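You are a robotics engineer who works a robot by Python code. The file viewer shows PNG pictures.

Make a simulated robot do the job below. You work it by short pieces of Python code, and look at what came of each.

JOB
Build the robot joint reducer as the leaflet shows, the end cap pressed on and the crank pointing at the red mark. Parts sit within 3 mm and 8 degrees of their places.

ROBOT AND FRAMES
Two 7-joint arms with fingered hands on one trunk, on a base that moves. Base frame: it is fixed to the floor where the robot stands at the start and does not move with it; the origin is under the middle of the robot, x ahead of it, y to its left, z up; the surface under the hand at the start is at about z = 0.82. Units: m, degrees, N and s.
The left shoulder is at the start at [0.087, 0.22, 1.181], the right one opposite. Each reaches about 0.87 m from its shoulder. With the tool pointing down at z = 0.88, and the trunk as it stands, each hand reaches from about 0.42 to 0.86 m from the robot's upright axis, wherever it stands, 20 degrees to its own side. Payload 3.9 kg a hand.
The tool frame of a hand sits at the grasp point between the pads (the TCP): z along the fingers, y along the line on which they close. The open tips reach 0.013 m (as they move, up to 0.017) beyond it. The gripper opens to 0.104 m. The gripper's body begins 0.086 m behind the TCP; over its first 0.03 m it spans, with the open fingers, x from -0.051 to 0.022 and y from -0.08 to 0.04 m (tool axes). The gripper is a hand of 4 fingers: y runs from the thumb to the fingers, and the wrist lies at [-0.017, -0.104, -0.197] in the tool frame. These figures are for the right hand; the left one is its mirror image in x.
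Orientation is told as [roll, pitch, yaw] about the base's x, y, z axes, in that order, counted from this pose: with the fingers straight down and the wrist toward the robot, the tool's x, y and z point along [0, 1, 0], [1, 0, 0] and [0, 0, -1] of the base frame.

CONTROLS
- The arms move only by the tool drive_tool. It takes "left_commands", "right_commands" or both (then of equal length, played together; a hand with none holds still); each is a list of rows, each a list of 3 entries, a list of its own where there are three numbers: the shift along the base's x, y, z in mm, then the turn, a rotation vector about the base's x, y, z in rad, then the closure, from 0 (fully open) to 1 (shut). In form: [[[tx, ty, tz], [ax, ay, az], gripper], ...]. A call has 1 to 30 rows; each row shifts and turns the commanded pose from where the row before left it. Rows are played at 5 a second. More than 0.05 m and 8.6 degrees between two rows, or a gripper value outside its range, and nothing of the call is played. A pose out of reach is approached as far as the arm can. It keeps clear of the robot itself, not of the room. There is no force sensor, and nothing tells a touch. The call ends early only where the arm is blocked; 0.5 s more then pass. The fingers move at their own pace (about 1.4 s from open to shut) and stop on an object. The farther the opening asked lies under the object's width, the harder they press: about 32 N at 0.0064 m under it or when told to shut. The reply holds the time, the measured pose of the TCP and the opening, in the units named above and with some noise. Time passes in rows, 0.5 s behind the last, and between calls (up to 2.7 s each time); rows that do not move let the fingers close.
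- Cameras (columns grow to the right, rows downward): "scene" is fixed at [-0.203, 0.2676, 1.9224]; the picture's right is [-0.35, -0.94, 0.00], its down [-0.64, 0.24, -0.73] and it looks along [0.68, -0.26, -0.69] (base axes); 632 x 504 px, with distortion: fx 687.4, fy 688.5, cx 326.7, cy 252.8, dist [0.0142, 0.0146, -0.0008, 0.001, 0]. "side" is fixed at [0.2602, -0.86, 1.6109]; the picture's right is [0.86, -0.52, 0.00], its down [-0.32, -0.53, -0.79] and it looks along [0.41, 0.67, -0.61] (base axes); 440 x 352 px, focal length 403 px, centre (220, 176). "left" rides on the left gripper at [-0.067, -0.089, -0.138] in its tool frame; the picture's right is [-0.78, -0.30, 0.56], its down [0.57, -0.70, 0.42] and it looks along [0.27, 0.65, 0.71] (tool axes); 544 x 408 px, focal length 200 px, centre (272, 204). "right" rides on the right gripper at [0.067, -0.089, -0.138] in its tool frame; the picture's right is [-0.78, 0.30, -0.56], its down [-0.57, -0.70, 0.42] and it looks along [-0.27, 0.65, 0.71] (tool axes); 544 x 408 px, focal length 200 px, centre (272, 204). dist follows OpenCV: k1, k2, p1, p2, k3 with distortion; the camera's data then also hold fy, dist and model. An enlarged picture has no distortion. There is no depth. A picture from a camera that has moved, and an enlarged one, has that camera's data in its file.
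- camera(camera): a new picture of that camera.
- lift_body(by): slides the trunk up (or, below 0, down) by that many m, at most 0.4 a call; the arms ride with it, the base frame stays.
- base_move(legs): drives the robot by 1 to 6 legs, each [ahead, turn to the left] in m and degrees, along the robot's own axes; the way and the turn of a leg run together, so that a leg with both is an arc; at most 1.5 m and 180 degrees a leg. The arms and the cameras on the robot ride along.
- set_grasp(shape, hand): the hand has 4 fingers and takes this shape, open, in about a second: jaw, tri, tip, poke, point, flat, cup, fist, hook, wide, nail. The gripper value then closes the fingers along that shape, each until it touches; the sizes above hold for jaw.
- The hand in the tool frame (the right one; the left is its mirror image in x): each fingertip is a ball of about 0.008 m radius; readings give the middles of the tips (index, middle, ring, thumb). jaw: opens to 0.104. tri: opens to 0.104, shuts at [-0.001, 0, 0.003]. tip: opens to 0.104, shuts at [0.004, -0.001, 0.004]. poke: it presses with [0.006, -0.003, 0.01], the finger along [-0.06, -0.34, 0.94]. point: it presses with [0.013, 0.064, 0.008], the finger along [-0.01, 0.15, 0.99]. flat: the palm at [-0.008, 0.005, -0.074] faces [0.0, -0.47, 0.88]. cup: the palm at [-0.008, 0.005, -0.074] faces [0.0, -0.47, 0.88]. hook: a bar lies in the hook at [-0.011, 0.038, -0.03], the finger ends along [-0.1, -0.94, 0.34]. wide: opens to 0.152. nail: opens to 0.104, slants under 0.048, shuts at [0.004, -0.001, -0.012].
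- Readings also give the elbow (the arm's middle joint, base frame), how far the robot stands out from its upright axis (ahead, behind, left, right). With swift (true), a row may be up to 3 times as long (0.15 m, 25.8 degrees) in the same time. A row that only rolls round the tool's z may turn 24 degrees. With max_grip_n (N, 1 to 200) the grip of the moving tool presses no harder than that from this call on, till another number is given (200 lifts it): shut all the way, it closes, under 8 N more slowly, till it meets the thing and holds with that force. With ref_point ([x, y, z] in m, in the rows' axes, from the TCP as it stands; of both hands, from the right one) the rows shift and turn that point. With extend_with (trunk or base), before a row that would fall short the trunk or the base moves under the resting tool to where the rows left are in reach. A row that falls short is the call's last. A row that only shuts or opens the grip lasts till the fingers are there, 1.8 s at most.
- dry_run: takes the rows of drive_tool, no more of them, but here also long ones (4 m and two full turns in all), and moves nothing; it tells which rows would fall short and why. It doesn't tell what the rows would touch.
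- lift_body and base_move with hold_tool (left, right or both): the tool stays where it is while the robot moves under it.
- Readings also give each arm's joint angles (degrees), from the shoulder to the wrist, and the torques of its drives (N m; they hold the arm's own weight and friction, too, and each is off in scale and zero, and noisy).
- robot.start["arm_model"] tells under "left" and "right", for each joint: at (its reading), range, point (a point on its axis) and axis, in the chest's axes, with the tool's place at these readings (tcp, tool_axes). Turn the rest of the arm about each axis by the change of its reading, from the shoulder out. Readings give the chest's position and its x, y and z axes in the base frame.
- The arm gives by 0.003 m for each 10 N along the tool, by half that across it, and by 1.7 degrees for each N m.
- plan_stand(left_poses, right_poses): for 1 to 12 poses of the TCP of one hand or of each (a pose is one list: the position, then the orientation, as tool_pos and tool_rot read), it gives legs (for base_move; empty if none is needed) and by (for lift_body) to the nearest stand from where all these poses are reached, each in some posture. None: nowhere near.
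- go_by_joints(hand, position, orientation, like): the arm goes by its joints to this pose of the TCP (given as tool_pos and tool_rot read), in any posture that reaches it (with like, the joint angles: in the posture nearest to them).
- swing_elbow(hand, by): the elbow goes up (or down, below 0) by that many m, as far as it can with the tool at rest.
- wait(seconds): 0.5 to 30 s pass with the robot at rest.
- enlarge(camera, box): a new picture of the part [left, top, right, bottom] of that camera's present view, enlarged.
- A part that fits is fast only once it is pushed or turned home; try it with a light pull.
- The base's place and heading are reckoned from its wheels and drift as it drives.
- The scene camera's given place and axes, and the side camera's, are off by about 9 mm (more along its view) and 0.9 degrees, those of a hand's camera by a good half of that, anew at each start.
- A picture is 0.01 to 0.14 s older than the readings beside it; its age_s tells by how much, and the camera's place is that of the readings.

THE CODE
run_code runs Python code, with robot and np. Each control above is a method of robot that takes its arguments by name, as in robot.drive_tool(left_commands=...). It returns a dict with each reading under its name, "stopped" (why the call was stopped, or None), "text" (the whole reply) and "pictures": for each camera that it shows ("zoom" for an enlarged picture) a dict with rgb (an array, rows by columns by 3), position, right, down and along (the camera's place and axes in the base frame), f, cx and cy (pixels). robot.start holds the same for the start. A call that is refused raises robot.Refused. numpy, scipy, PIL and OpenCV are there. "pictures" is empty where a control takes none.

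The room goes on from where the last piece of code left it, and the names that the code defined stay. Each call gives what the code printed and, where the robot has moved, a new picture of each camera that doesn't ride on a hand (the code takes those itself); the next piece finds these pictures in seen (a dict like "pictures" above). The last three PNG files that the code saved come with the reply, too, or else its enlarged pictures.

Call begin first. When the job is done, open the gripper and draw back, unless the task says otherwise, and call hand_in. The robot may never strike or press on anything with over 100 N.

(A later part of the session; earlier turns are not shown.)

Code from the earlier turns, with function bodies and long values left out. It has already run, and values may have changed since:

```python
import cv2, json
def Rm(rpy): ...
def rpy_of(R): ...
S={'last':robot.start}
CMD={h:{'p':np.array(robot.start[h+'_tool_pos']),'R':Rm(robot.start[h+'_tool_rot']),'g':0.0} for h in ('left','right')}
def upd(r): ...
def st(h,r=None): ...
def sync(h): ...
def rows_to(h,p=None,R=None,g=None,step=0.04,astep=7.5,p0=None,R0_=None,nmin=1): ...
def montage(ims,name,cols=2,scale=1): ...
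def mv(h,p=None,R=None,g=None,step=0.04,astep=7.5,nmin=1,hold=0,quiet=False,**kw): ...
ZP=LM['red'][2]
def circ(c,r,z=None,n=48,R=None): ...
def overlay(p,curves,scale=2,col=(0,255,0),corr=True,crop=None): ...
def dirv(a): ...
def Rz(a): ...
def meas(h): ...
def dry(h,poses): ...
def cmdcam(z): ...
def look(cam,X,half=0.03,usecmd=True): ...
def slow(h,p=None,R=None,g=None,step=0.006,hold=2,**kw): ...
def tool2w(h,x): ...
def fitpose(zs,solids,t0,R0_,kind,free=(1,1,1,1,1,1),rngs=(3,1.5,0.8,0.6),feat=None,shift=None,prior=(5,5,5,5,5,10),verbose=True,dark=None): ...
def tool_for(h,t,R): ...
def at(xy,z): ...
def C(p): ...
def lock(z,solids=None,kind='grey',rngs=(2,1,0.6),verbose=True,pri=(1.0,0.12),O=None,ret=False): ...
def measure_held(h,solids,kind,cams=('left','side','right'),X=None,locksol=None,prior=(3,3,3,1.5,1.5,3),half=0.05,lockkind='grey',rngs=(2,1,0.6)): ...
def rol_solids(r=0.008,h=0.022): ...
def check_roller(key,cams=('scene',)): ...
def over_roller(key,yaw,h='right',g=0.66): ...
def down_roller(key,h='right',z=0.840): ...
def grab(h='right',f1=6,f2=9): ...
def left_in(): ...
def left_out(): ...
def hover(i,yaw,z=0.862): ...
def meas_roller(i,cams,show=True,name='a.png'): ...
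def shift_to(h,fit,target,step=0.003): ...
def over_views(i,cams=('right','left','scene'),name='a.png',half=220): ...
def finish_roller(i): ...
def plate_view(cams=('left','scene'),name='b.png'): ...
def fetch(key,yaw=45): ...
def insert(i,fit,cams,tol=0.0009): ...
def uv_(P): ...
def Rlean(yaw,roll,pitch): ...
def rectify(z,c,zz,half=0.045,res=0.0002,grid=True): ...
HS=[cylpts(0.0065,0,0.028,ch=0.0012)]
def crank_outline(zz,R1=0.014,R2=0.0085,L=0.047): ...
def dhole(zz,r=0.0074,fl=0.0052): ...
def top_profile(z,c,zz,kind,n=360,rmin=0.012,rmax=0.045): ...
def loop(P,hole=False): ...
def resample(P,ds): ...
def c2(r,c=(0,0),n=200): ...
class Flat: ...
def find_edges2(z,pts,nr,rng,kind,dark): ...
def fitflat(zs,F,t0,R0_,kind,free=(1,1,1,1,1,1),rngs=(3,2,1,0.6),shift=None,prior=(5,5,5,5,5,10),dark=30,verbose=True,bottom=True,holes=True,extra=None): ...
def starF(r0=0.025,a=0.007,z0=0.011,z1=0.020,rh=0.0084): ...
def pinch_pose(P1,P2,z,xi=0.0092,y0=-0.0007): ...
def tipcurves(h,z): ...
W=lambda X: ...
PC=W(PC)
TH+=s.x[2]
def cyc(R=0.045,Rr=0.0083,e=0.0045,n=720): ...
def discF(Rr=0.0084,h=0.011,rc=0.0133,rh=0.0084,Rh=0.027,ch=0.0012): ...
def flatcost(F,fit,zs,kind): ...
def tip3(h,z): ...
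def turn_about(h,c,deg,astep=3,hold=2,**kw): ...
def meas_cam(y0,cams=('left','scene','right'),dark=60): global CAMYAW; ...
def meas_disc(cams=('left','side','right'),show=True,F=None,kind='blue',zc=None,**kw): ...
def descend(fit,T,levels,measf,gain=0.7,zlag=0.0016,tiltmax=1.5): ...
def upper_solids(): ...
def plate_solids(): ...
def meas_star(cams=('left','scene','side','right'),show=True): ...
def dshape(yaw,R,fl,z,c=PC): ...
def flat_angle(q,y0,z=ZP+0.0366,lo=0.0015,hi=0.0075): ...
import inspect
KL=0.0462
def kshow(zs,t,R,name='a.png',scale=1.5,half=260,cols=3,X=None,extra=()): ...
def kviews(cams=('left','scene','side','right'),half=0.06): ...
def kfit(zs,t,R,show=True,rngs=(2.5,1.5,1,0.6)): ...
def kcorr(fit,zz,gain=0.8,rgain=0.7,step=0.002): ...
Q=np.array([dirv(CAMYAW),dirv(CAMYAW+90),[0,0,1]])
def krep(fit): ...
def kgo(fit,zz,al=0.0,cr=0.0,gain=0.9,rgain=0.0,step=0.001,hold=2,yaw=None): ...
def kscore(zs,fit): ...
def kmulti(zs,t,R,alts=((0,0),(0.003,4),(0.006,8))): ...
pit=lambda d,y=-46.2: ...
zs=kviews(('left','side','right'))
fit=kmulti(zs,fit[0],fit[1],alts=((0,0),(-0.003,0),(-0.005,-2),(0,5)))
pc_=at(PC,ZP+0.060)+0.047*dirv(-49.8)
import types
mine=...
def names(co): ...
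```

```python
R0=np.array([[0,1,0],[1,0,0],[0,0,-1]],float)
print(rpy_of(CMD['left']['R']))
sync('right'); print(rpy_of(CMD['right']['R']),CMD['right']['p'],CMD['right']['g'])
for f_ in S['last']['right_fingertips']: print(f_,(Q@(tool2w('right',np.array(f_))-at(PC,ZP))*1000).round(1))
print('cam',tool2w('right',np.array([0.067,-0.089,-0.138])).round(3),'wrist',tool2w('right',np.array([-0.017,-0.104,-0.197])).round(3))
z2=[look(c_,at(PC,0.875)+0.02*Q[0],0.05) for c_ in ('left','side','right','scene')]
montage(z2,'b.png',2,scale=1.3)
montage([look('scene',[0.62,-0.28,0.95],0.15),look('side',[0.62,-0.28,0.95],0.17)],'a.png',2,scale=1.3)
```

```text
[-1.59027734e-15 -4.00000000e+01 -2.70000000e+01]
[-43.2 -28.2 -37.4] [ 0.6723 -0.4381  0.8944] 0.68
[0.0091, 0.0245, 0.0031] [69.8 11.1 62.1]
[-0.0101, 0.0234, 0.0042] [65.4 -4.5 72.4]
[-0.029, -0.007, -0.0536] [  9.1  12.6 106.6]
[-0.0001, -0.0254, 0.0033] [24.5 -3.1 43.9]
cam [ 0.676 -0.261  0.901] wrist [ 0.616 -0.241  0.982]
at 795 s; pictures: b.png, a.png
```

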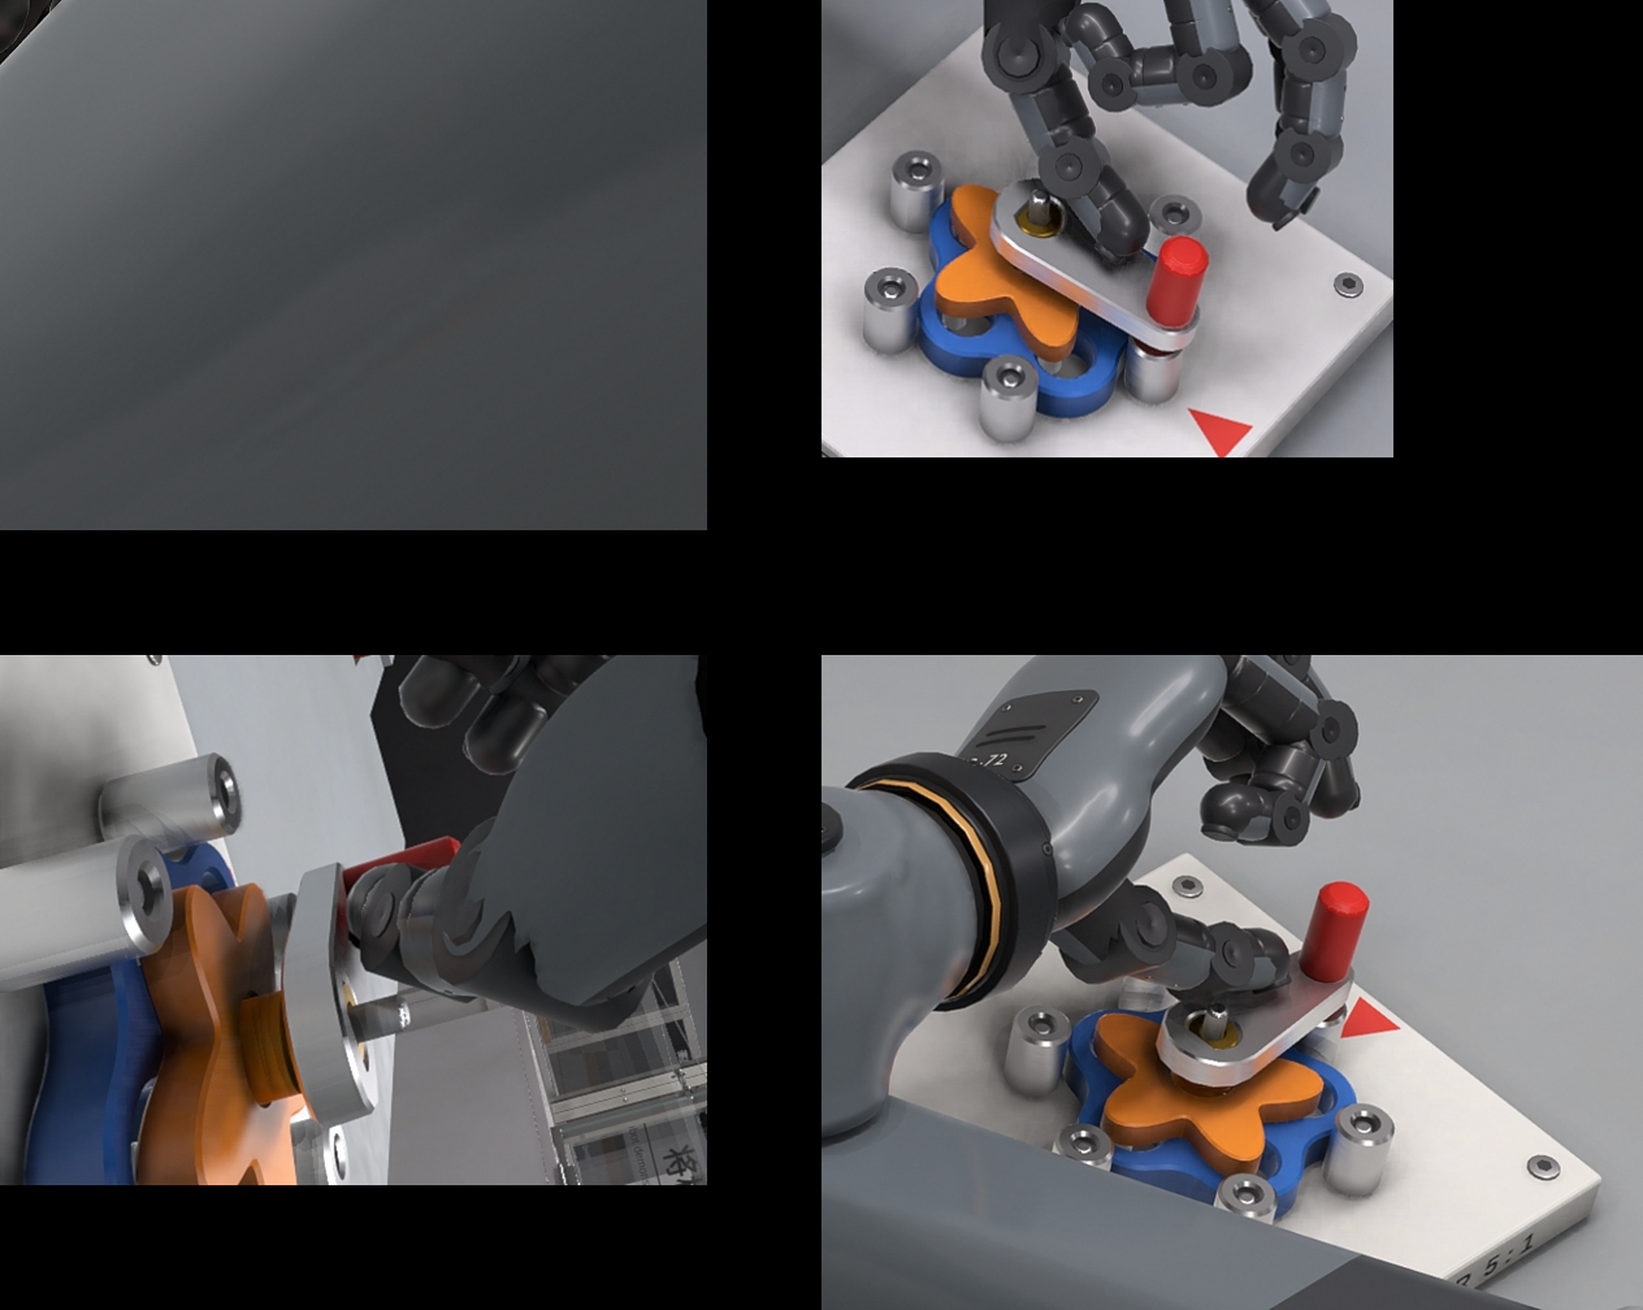

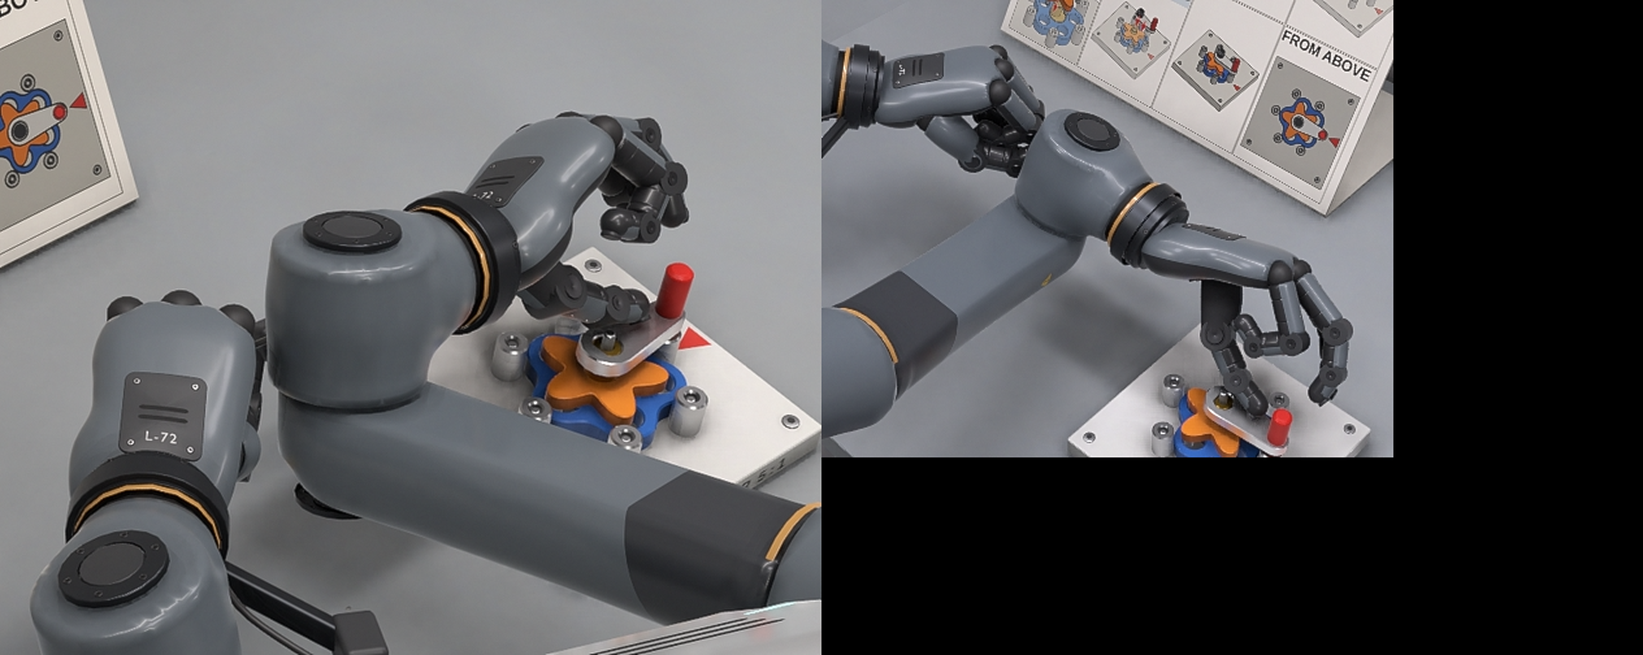

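```python
pa=CMD['right']['p']+[0,0,0.02]; Ra=Rm([-37,-25,-39]); pb=CMD['right']['p']+[0,0,0.06]; Rb=Rm([-20,-14,-42]); pcc=CMD['right']['p']+[0,0,0.075]
dry('right',[(pa,Ra),(pb,Rb),(pcc,Rm([0,0,-30]))])
mv('right',pa,Ra,step=0.004,astep=2)
mv('right',pb,Rb,step=0.008,astep=4)
mv('right',pcc,Rm([0,0,-30]),step=0.008,astep=5)
mv('right',at(PC,0.945)+0.03*dirv(10),Rm([0,0,10]),step=0.015,astep=6,hold=2)
def kviews2(cams=('left','scene','side','right'),half=0.06,X=None):
    zs=[]
    for c in cams:
        z=look(c,at(PC,0.865)+0.008*dirv(TH) if X is None else X,half if c!='right' else half+0.005); q=lock(z,upper_solids(),verbose=False,rngs=(3,1.5,0.6) if c=='right' else (2,1,0.6))
        if c in('scene','side'): q=dict(C(z),locked=True,sg=0.12)
        if c=='right': q['sg']=0.4
        zs.append(q)
    return zs
zs=kviews2()
fh=fitpose(zs[1:3],HS,at(PC,ZP+0.0345)+KL*dirv(-70),np.eye(3),'red',free=(1,1,1,0,0,0),rngs=(5,3,1.5,0.6))
ky=np.degrees(np.arctan2(*(fh[0][:2]-PC[:2])[::-1])); print(ky)
fit=kmulti(zs,at(PC,ZP+0.027),Rz(ky),alts=((0,0),(0.002,3)))
```

```text
3 every row is in reach
right fingertips at the last pose, as now bent (base frame): [[0.697, -0.442, 0.967], [0.688, -0.46, 0.966], [0.651, -0.461, 1.024], [0.65, -0.426, 0.967]]
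right pos [0.6725, -0.44, 0.9148] rot [-37.4, -24.8, -38.7] w 0.0347 stop None t 796.7 err mm [ 0.2 -1.9  0.4]
right pos [0.6727, -0.4388, 0.955] rot [-20.3, -14.0, -41.6] w 0.0352 stop None t 798.2 err mm [ 0.4 -0.7  0.6]
right pos [0.6728, -0.4387, 0.9715] rot [0.0, 0.0, -29.5] w 0.0352 stop None t 799.8 err mm [ 0.5 -0.6  2.1]
right pos [0.6691, -0.4039, 0.9464] rot [-0.2, 0.1, 10.5] w 0.0352 stop None t 801.7 err mm [ 0.3 -2.   1.4]
t [ 0.655  -0.4521  0.8693] yaw 0.0 axis tilt xy [0. 0.] sd [ 0.16  0.13  0.23  5.    5.   10.  ] n [74, 43] shift [-0. -0. -0.  0.]
-70.76864492717463
  scores [523, 524]
  along/cross/z [-0.35  0.41 29.73] pitch/roll [ 4.  -1.7] yaw -71.4 w 0.0352
at 802 s; pictures: scene, side, a.png
```

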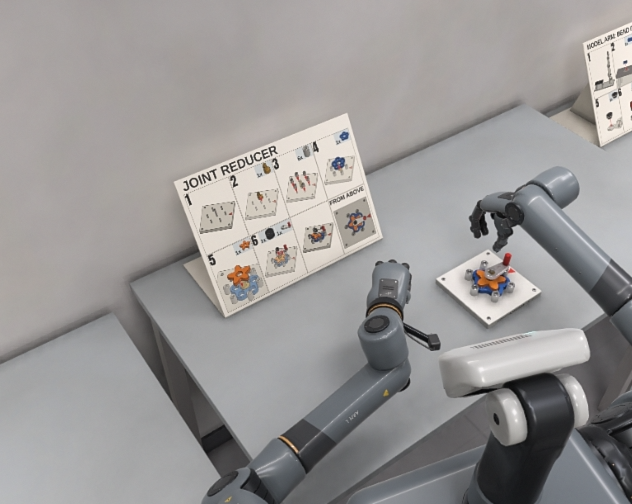

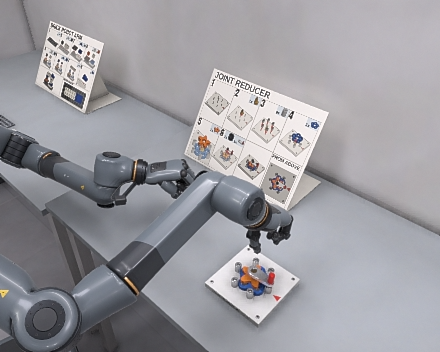

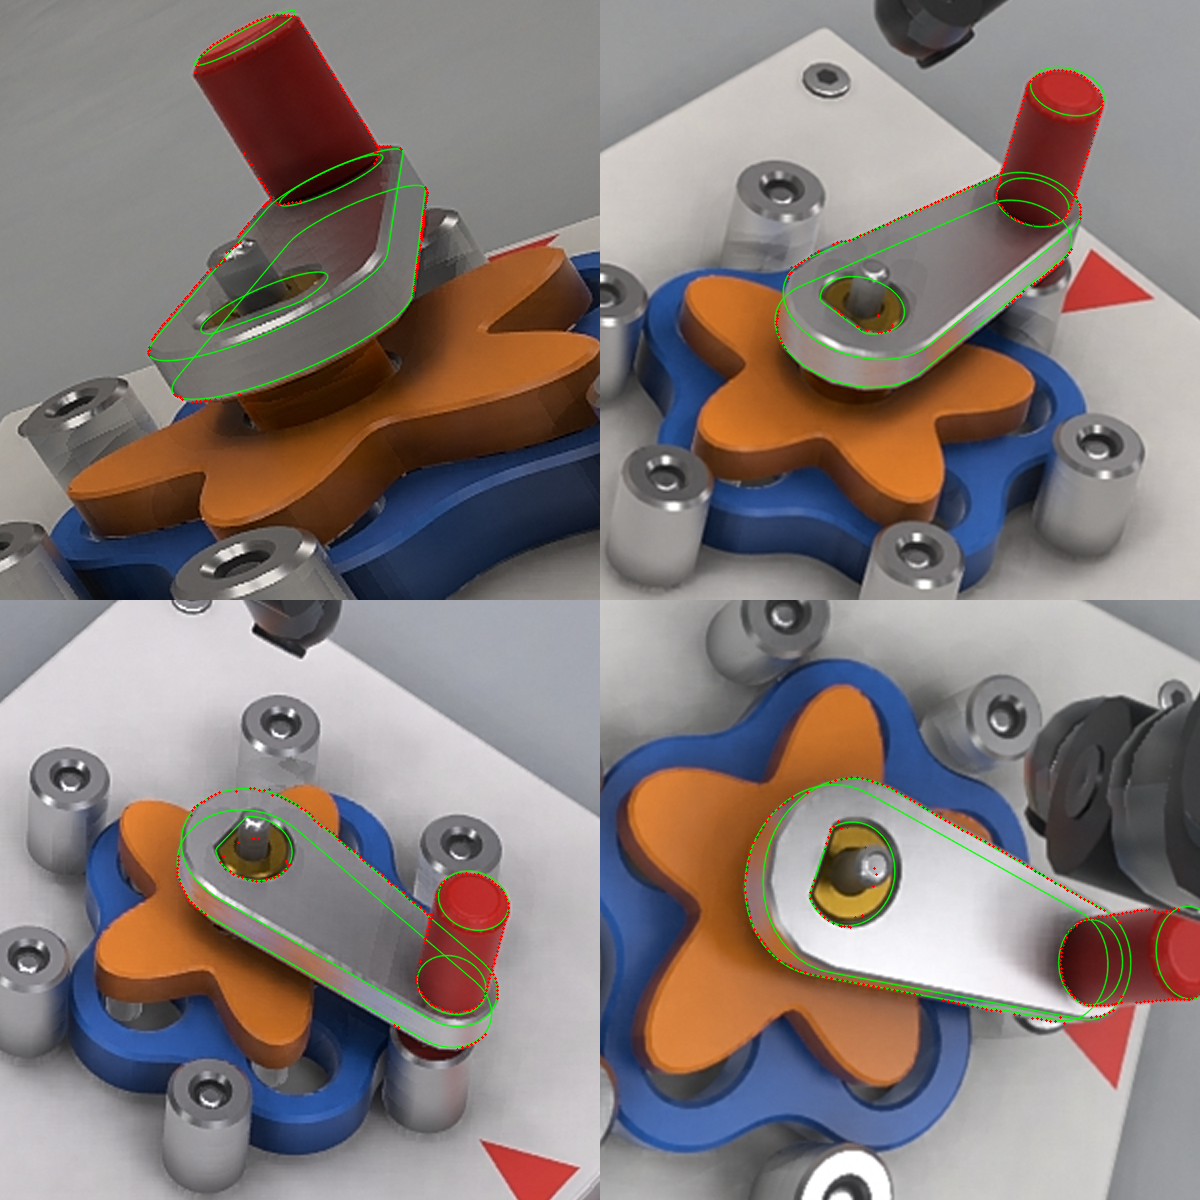

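```python
Q=np.array([dirv(TH),dirv(TH+90),[0,0,1]])
mv('right',at(PC,0.945),Rm([0,0,-3]),step=0.015,quiet=True)
upd(robot.set_grasp(shape='tip',hand='right')); CMD['right']['g']=0
r=mv('right',g=0.93,nmin=2,hold=3)
ft=np.array(r['right_fingertips']); print(ft)
ti,tt=ft[0],ft[3]; mid=(ti+tt)/2; d=ti-tt; off=np.degrees(np.arctan2(d[0],d[1])); print('span',np.linalg.norm(d[:2]),'line off',off)
hy=(-71.4+90)-off; Rp=Rm([0,0,hy]); print(hy)
def press_pose(zz): return at(PC,ZP+zz)-0.0015*dirv(-71.4)-Rp@np.array([mid[0],mid[1],0])
slow('right',press_pose(0.064),Rp,step=0.008)
zs=kviews2(X=at(PC,0.885),half=0.045)
tips=[tool2w('right',ti),tool2w('right',tt)]
def sph(q,c_,rr=0.008):
    v=c_-q['position']; v/=np.linalg.norm(v); a=np.cross(v,[0,0,1]); a/=np.linalg.norm(a); b=np.cross(v,a); th_=np.linspace(0,2*np.pi,40); return c_+rr*(np.cos(th_)[:,None]*a+np.sin(th_)[:,None]*b)
montage([overlay(q,[sph(q,c_) for c_ in tips],1.4) for q in zs],'a.png',2)
```

```text
right pos [0.6395, -0.4081, 0.9461] rot [-0.2, -0.2, -2.3] w 0.0083 stop None t 806.3 err mm [ 0.2 -1.   1.1]
[[ 0.0077  0.0099  0.0034]
 [-0.0116 -0.0043 -0.0456]
 [-0.0296 -0.0076 -0.0531]
 [-0.0006 -0.013   0.0035]]
span 0.024357750306627252 line off 19.92281635174979
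-1.3228163517497968
right pos [0.6397, -0.4102, 0.9012] rot [-0.2, -0.1, -0.8] w 0.0082 stop None t 808.0 err mm [-0.6 -0.9  0.8]
at 808 s; pictures: scene, side, a.png
```

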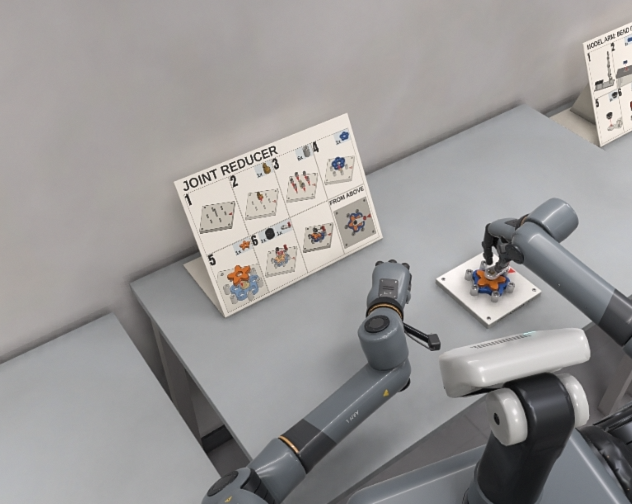

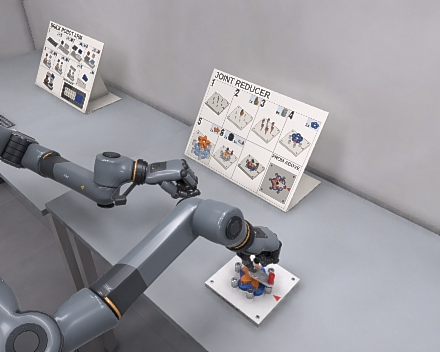

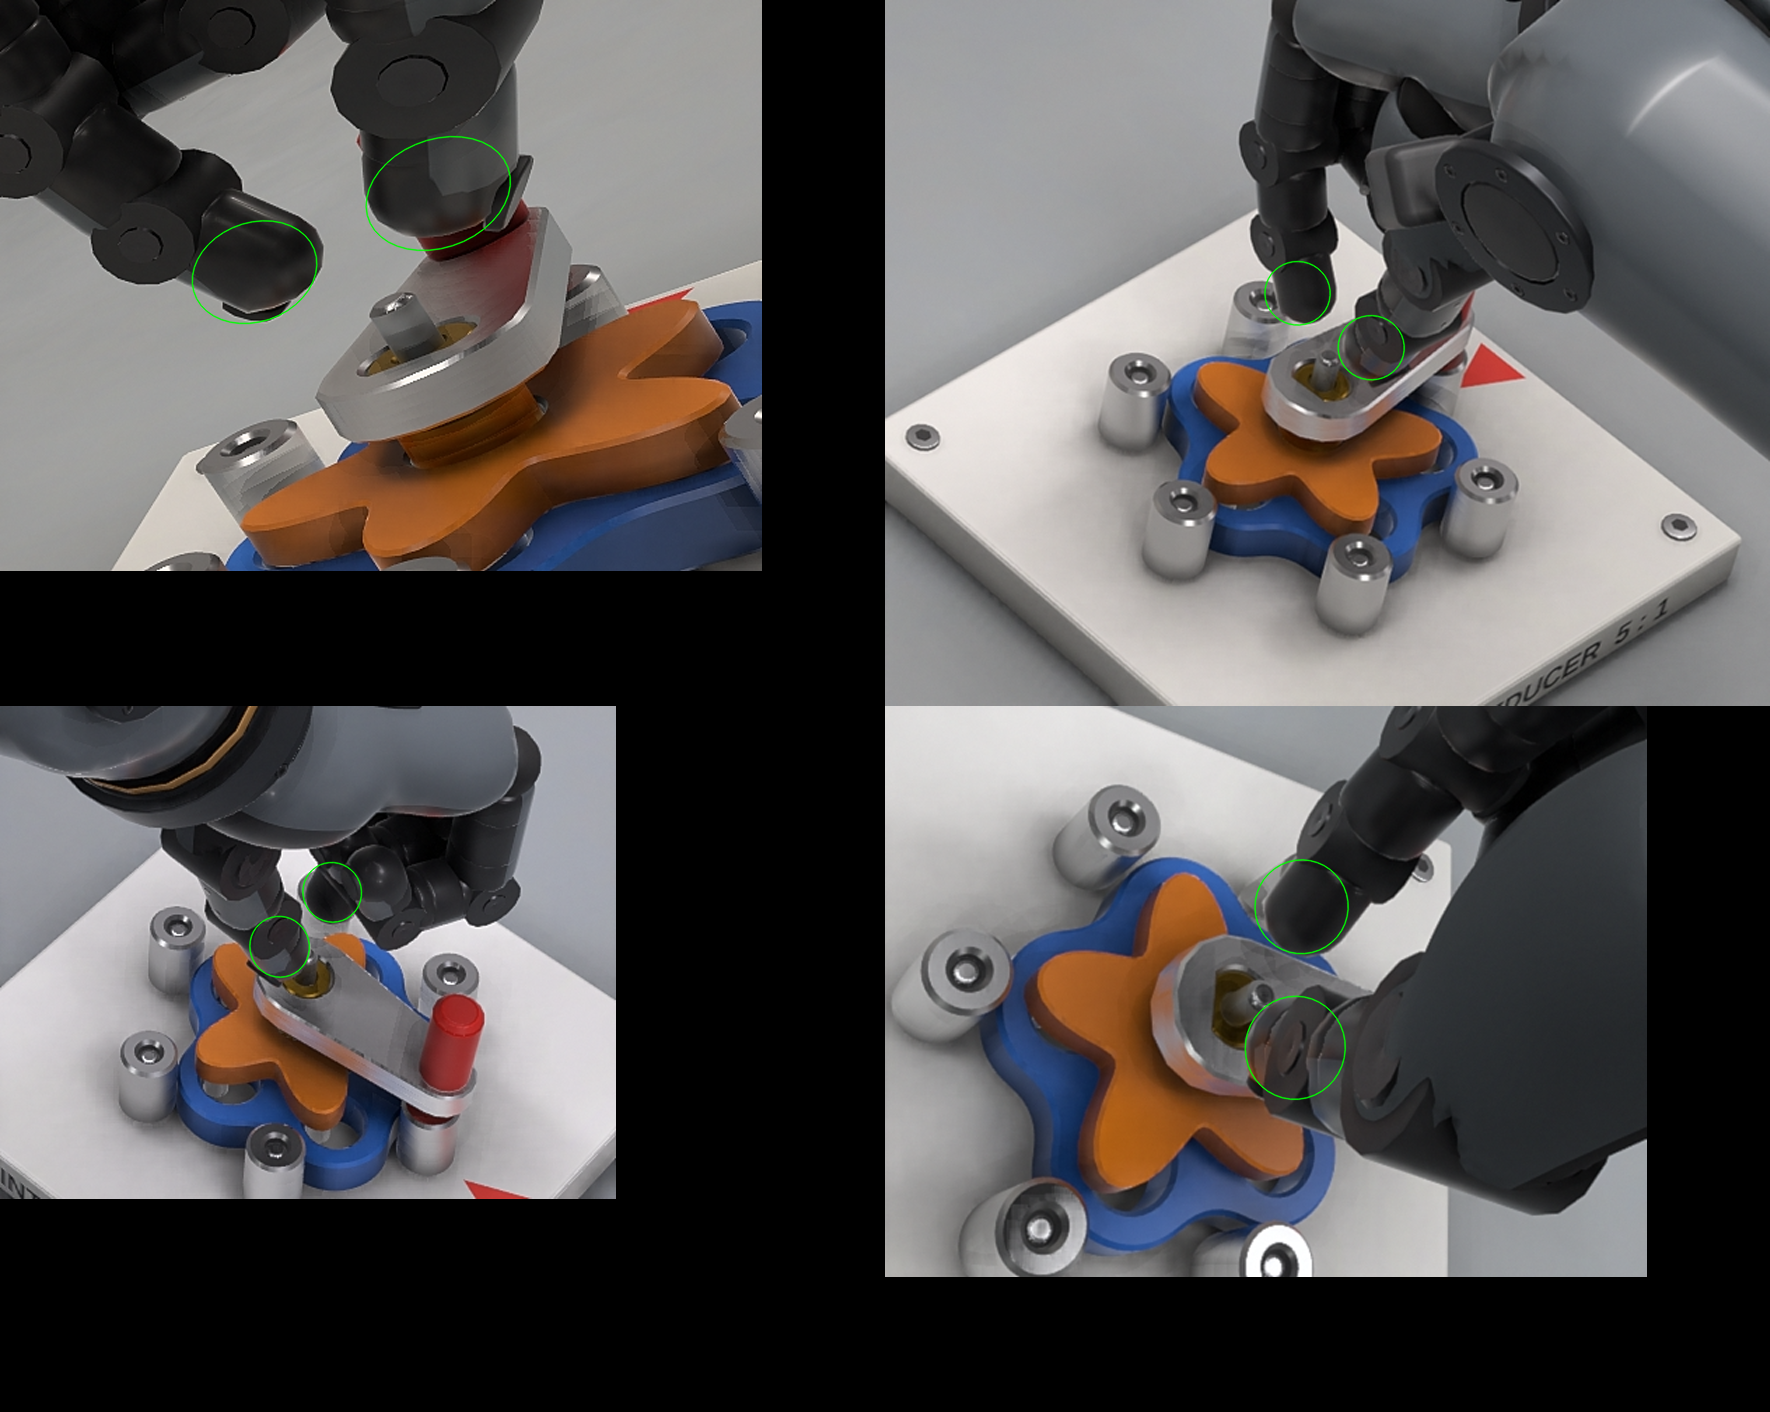

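```python
def press_pose(zz): return at(PC,ZP+zz)-0.003*dirv(-71.4)+0.001*dirv(18.6)-Rp@np.array([mid[0],mid[1],0])
slow('right',press_pose(0.052),step=0.004,hold=1,quiet=True)
slow('right',press_pose(0.0455),step=0.001,hold=3)
print(S['last']['right_fingertips'],S['last']['right_joint torques'])
z2=[look(c_,at(PC,0.872),0.04) for c_ in ('left','side','right','scene')]
montage(z2,'b.png',2,scale=1.2)
slow('right',press_pose(0.055),step=0.002,hold=0,quiet=True)
slow('right',press_pose(0.105),step=0.012,quiet=True)
zs=kviews2(); fit=kmulti(zs,at(PC,ZP+0.027),Rz(-71.4),alts=((0,0),(0.002,3)))
```

```text
right pos [0.6409, -0.4081, 0.8847] rot [0.0, -0.2, -0.7] w 0.0063 stop None t 811.5 err mm [ 0.1 -0.6  2.8]
[[0.0077, 0.0099, 0.0034], [-0.0116, -0.0043, -0.0456], [-0.0296, -0.0076, -0.0531], [0.0007, -0.0121, 0.0035]] [10.44, 10.75, 6.54, 3.08, -0.67, 0.41, 0.14]
  scores [483, 485]
  along/cross/z [-0.31  0.23 28.73] pitch/roll [2.3 1.1] yaw -71.8 w 0.0092
at 814 s; pictures: scene, side, b.png, a.png
```

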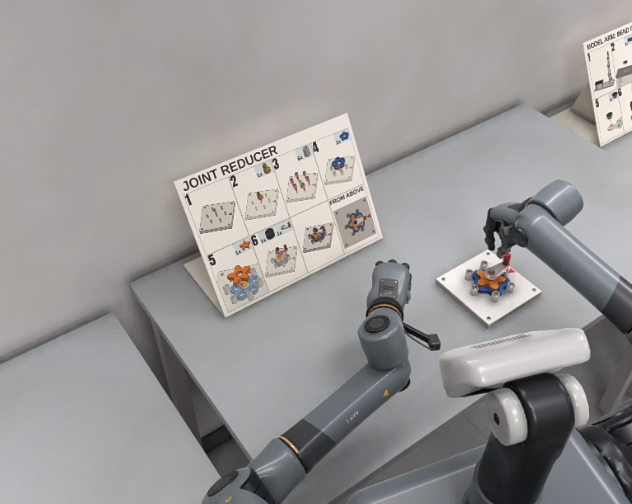

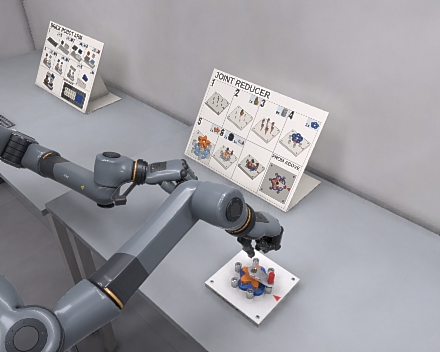

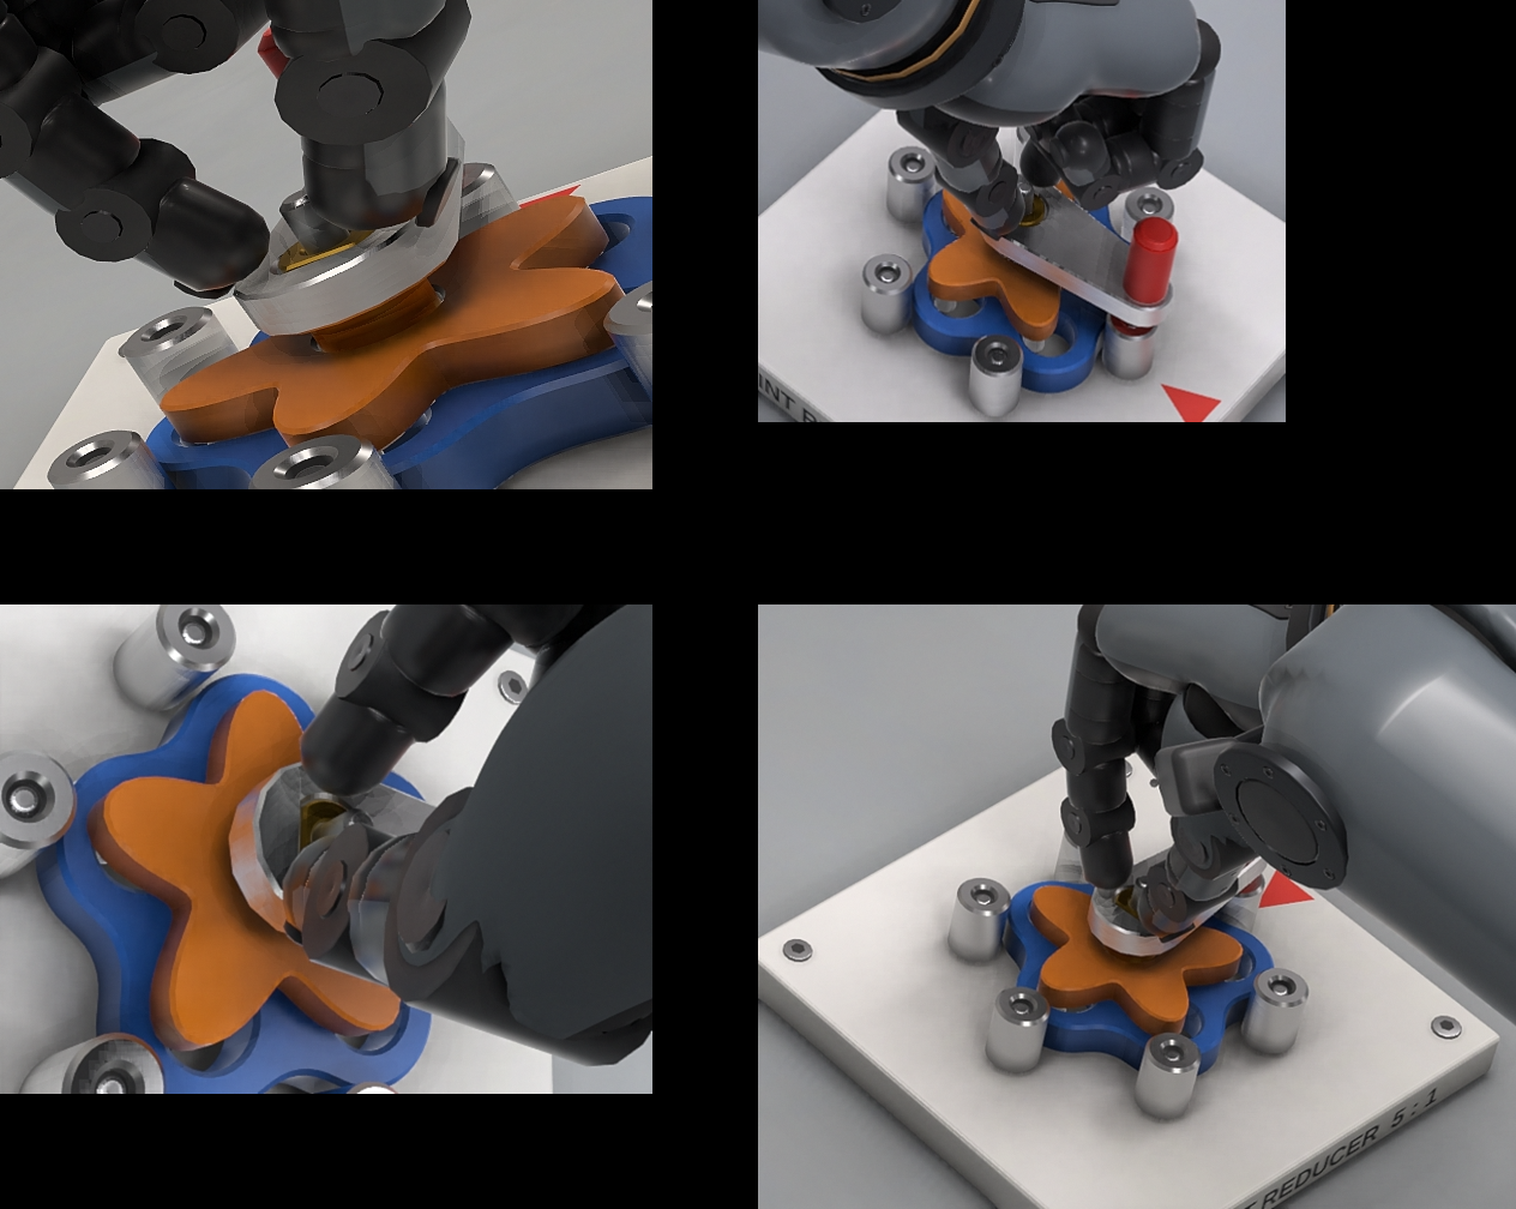

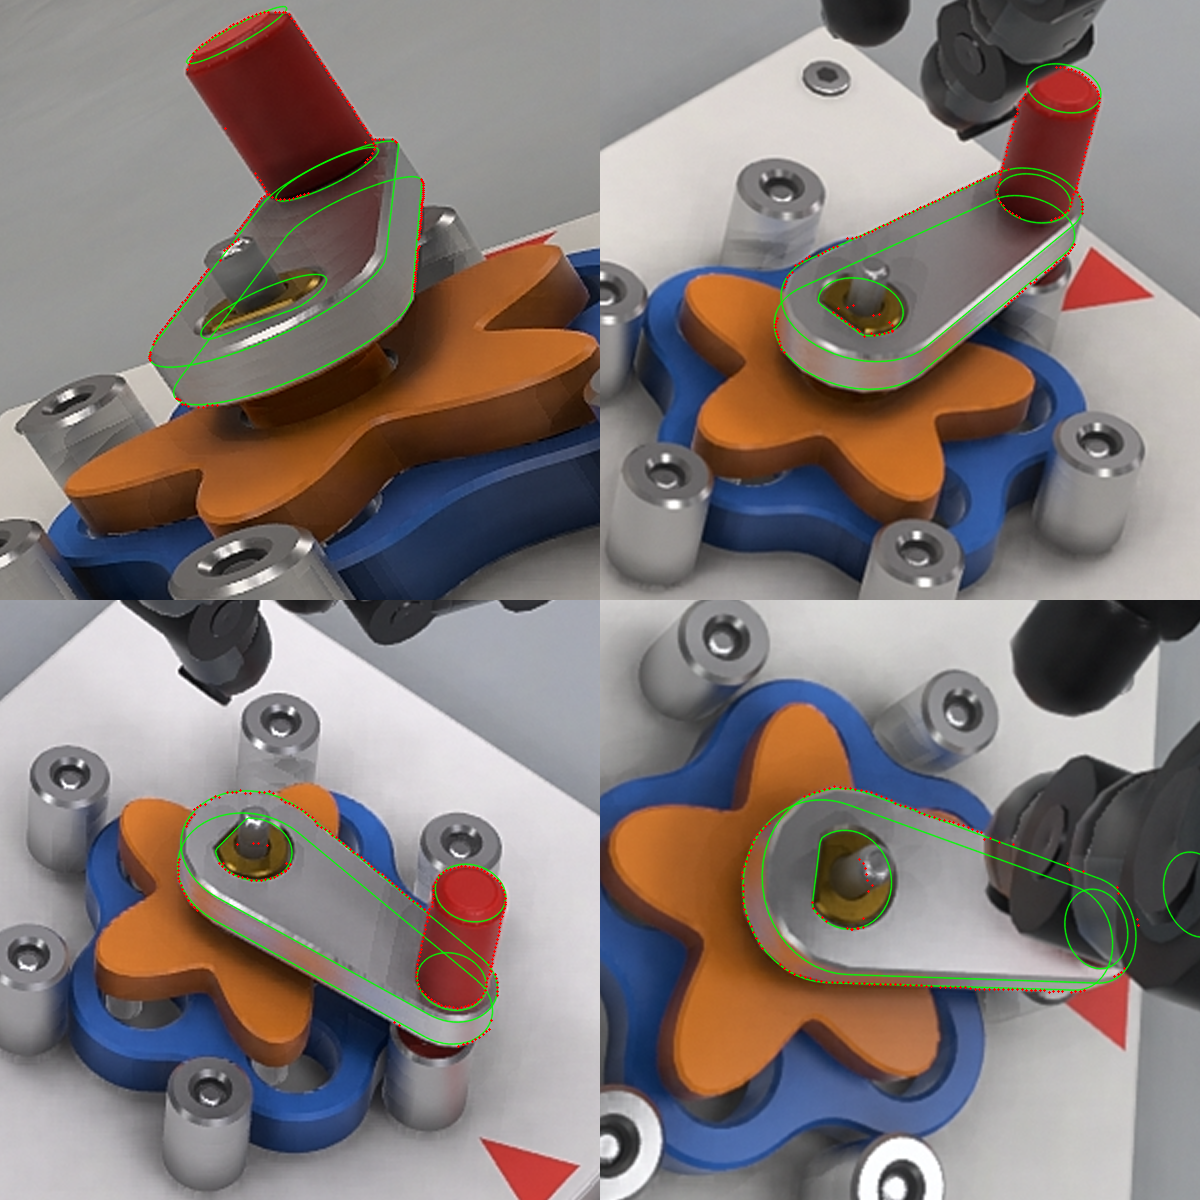

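```python
zp=[]
for z in z2:
    q=lock(z,upper_solids(),verbose=False,rngs=(3,1.5,0.6))
    if z['cam'] in('scene','side'): q=dict(C(z),locked=True,sg=0.12)
    if z['cam']=='right': q['sg']=0.4
    zp.append(q)
fp=kmulti(zp,at(PC,ZP+0.028),Rz(-71.8),alts=((0,0),(0.001,2),(-0.001,0)))
z=look('left',at(PC,0.866),0.02); q=lock(look('left',at(PC,0.866),0.06),upper_solids(),verbose=True)
im=overlay(q,[circ(at(PC,0),0.008,ZP+hh) for hh in (0.022,0.028)]+[circ(at(PC,0),0.007,ZP+0.037)],3,crop=(at(PC,0.866),300))
g_=(255*(np.asarray(z['rgb'])/255.)**0.6).astype(np.uint8)
montage([cv2.resize(g_,None,fx=2,fy=2,interpolation=cv2.INTER_CUBIC),im],'b.png',2)
```

```text
scores [273, 276, 275]
  along/cross/z [1.000e-02 1.000e-01 2.877e+01] pitch/roll [1.4 1.7] yaw -71.8 w 0.0092
lock left [ 1.07 -1.36 -0.11 -0.12 -0.   -0.09] 266 px shift mm [0.29 0.73] med 0.01
at 814 s; pictures: a.png
```

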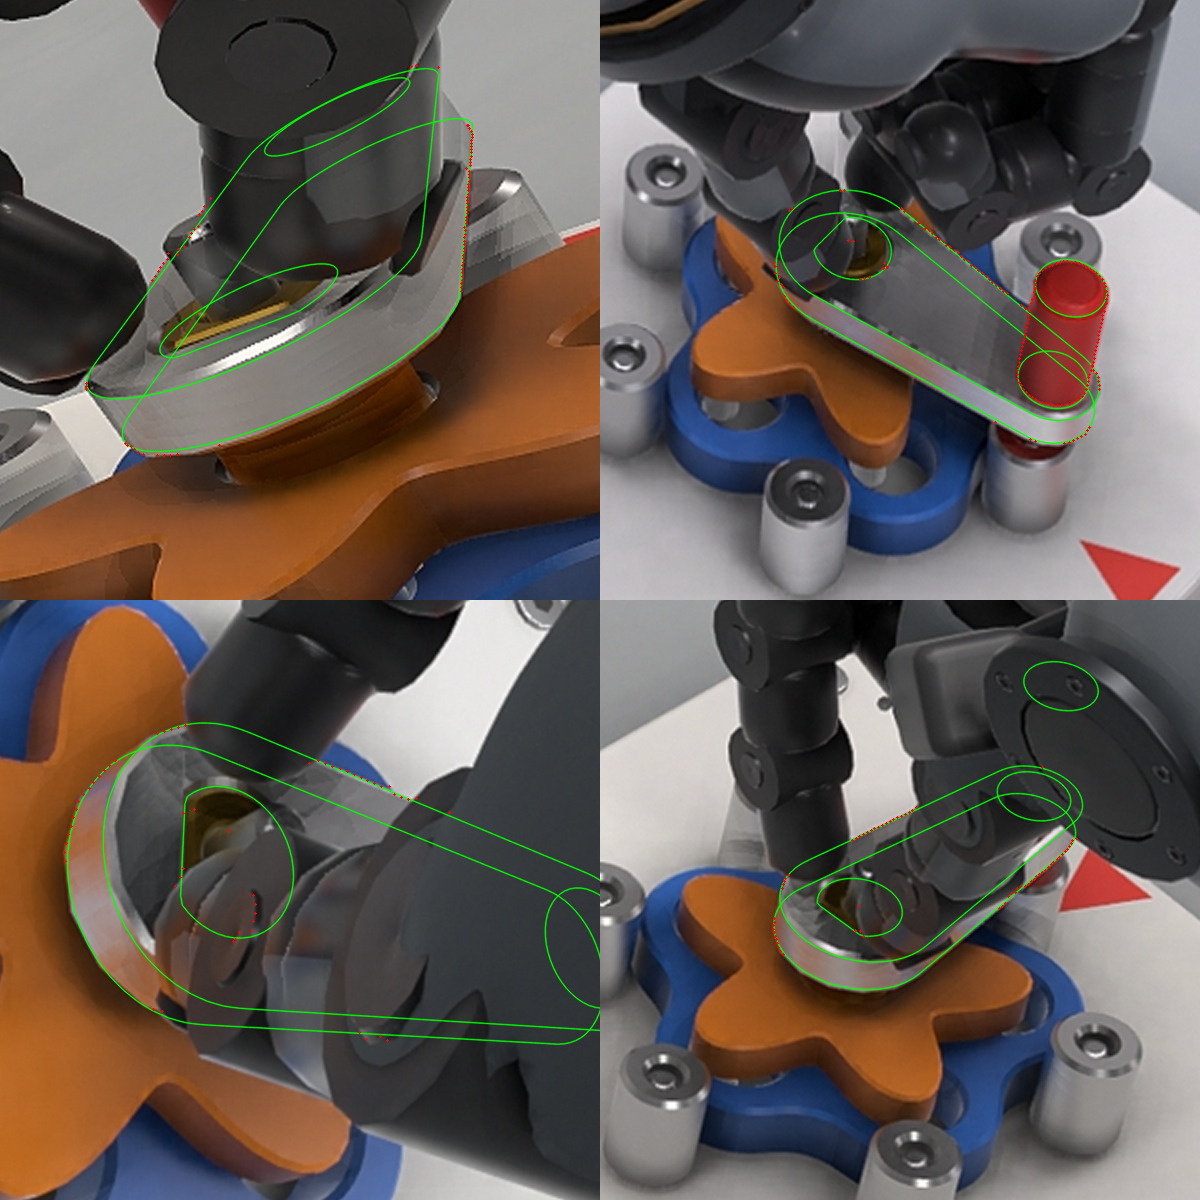

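View /tmp/b.png

```text
The path /tmp/b.png does not exist. Please provide a valid path.
```

```python
montage([cv2.resize(g_,None,fx=2,fy=2,interpolation=cv2.INTER_CUBIC),im],'c.png',2)
```

```text
at 814 s; pictures: none, as the robot has not moved
```

```python
montage([cv2.resize(g_,None,fx=1.7,fy=1.7,interpolation=cv2.INTER_CUBIC),im],'c.png',2)
```

```text
at 814 s; pictures: c.png
```

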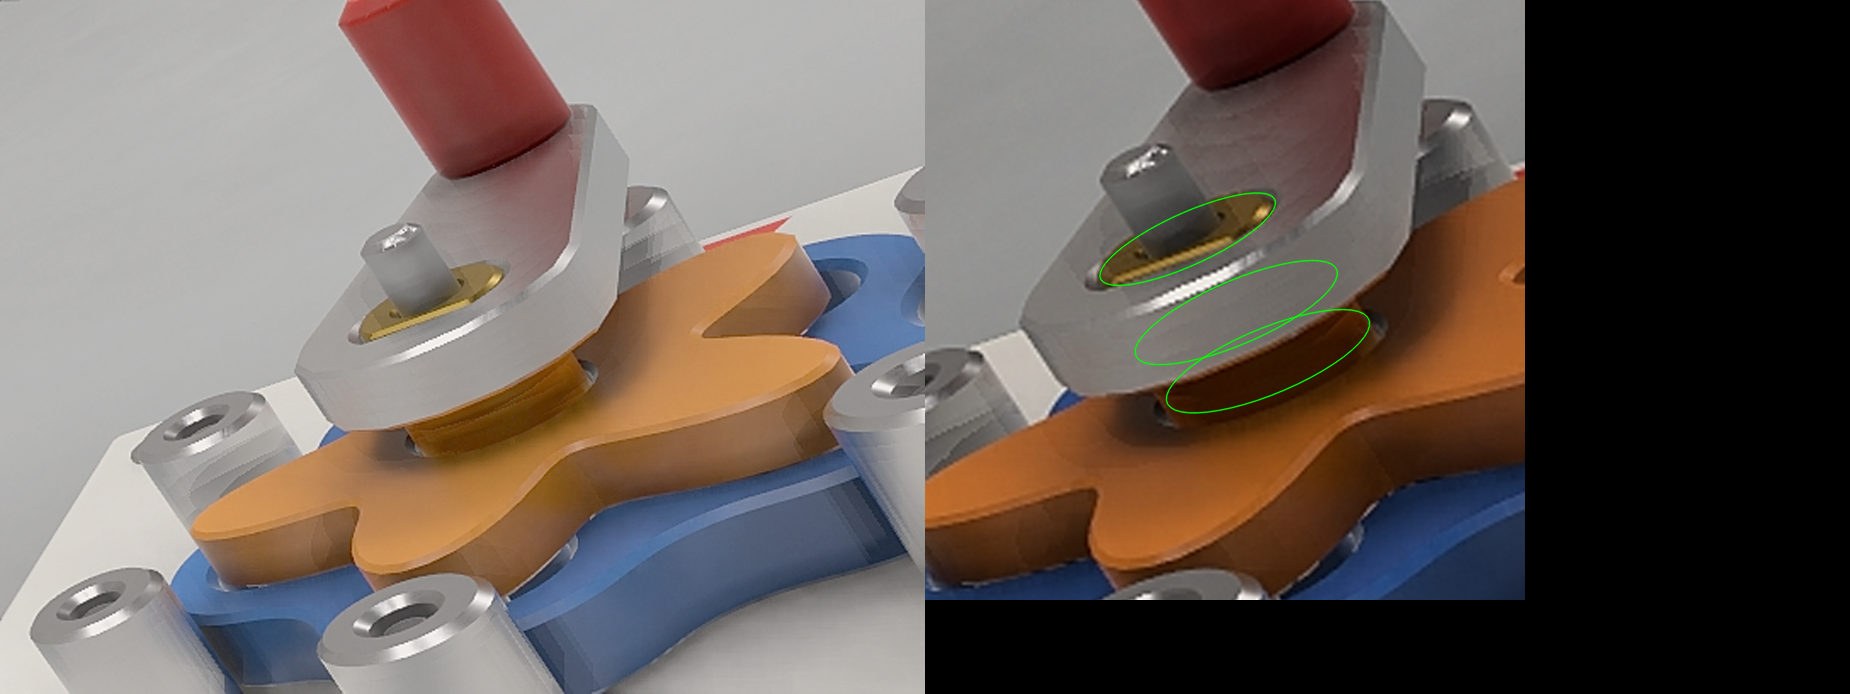

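```python
def press_pose(zz): return at(PC,ZP+zz)-0.0045*dirv(-71.4)-0.0007*dirv(18.6)-Rp@np.array([mid[0],mid[1],0])
mv('right',press_pose(0.07),g=0.92,step=0.012,quiet=True)
slow('right',press_pose(0.052),step=0.004,hold=1)
slow('right',press_pose(0.0435),step=0.001,hold=3)
print(S['last']['right_fingertips'],S['last']['right_joint torques'])
zp=kviews2(half=0.05); fp=kmulti(zp,at(PC,ZP+0.028),Rz(-71.8),alts=((0,0),(0.001,2),(-0.001,0)))
montage([look('left',at(PC,0.872),0.03)],'c.png',1,scale=1.7)
slow('right',press_pose(0.055),step=0.002,hold=0,quiet=True)
slow('right',press_pose(0.105),step=0.012,quiet=True)
zs=kviews2(); fit=kmulti(zs,at(PC,ZP+0.027),Rz(-71.4),alts=((0,0),(0.002,3)))
```

```text
right pos [0.6389, -0.4062, 0.8889] rot [0.0, -0.2, -0.8] w 0.0101 stop None t 816.6 err mm [0.2 0.5 0.5]
right pos [0.6384, -0.4066, 0.8851] rot [-0.1, -0.5, -0.9] w 0.0089 stop None t 819.1 err mm [-0.3  0.1  5.2]
[[0.0083, 0.0094, 0.0043], [-0.0116, -0.0043, -0.0456], [-0.0296, -0.0076, -0.0531], [0.0003, -0.0127, 0.003]] [9.2, 9.87, 5.28, 2.73, -0.35, 0.02, 0.08]
  scores [202, 202, 196]
  along/cross/z [-2.000e-02  1.100e-01  2.893e+01] pitch/roll [0.6 2.3] yaw -71.7 w 0.0089
  scores [473, 474]
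  along/cross/z [-0.33  0.18 28.85] pitch/roll [2.4 1.3] yaw -71.8 w 0.0094
at 822 s; pictures: scene, side, c.png, a.png
```

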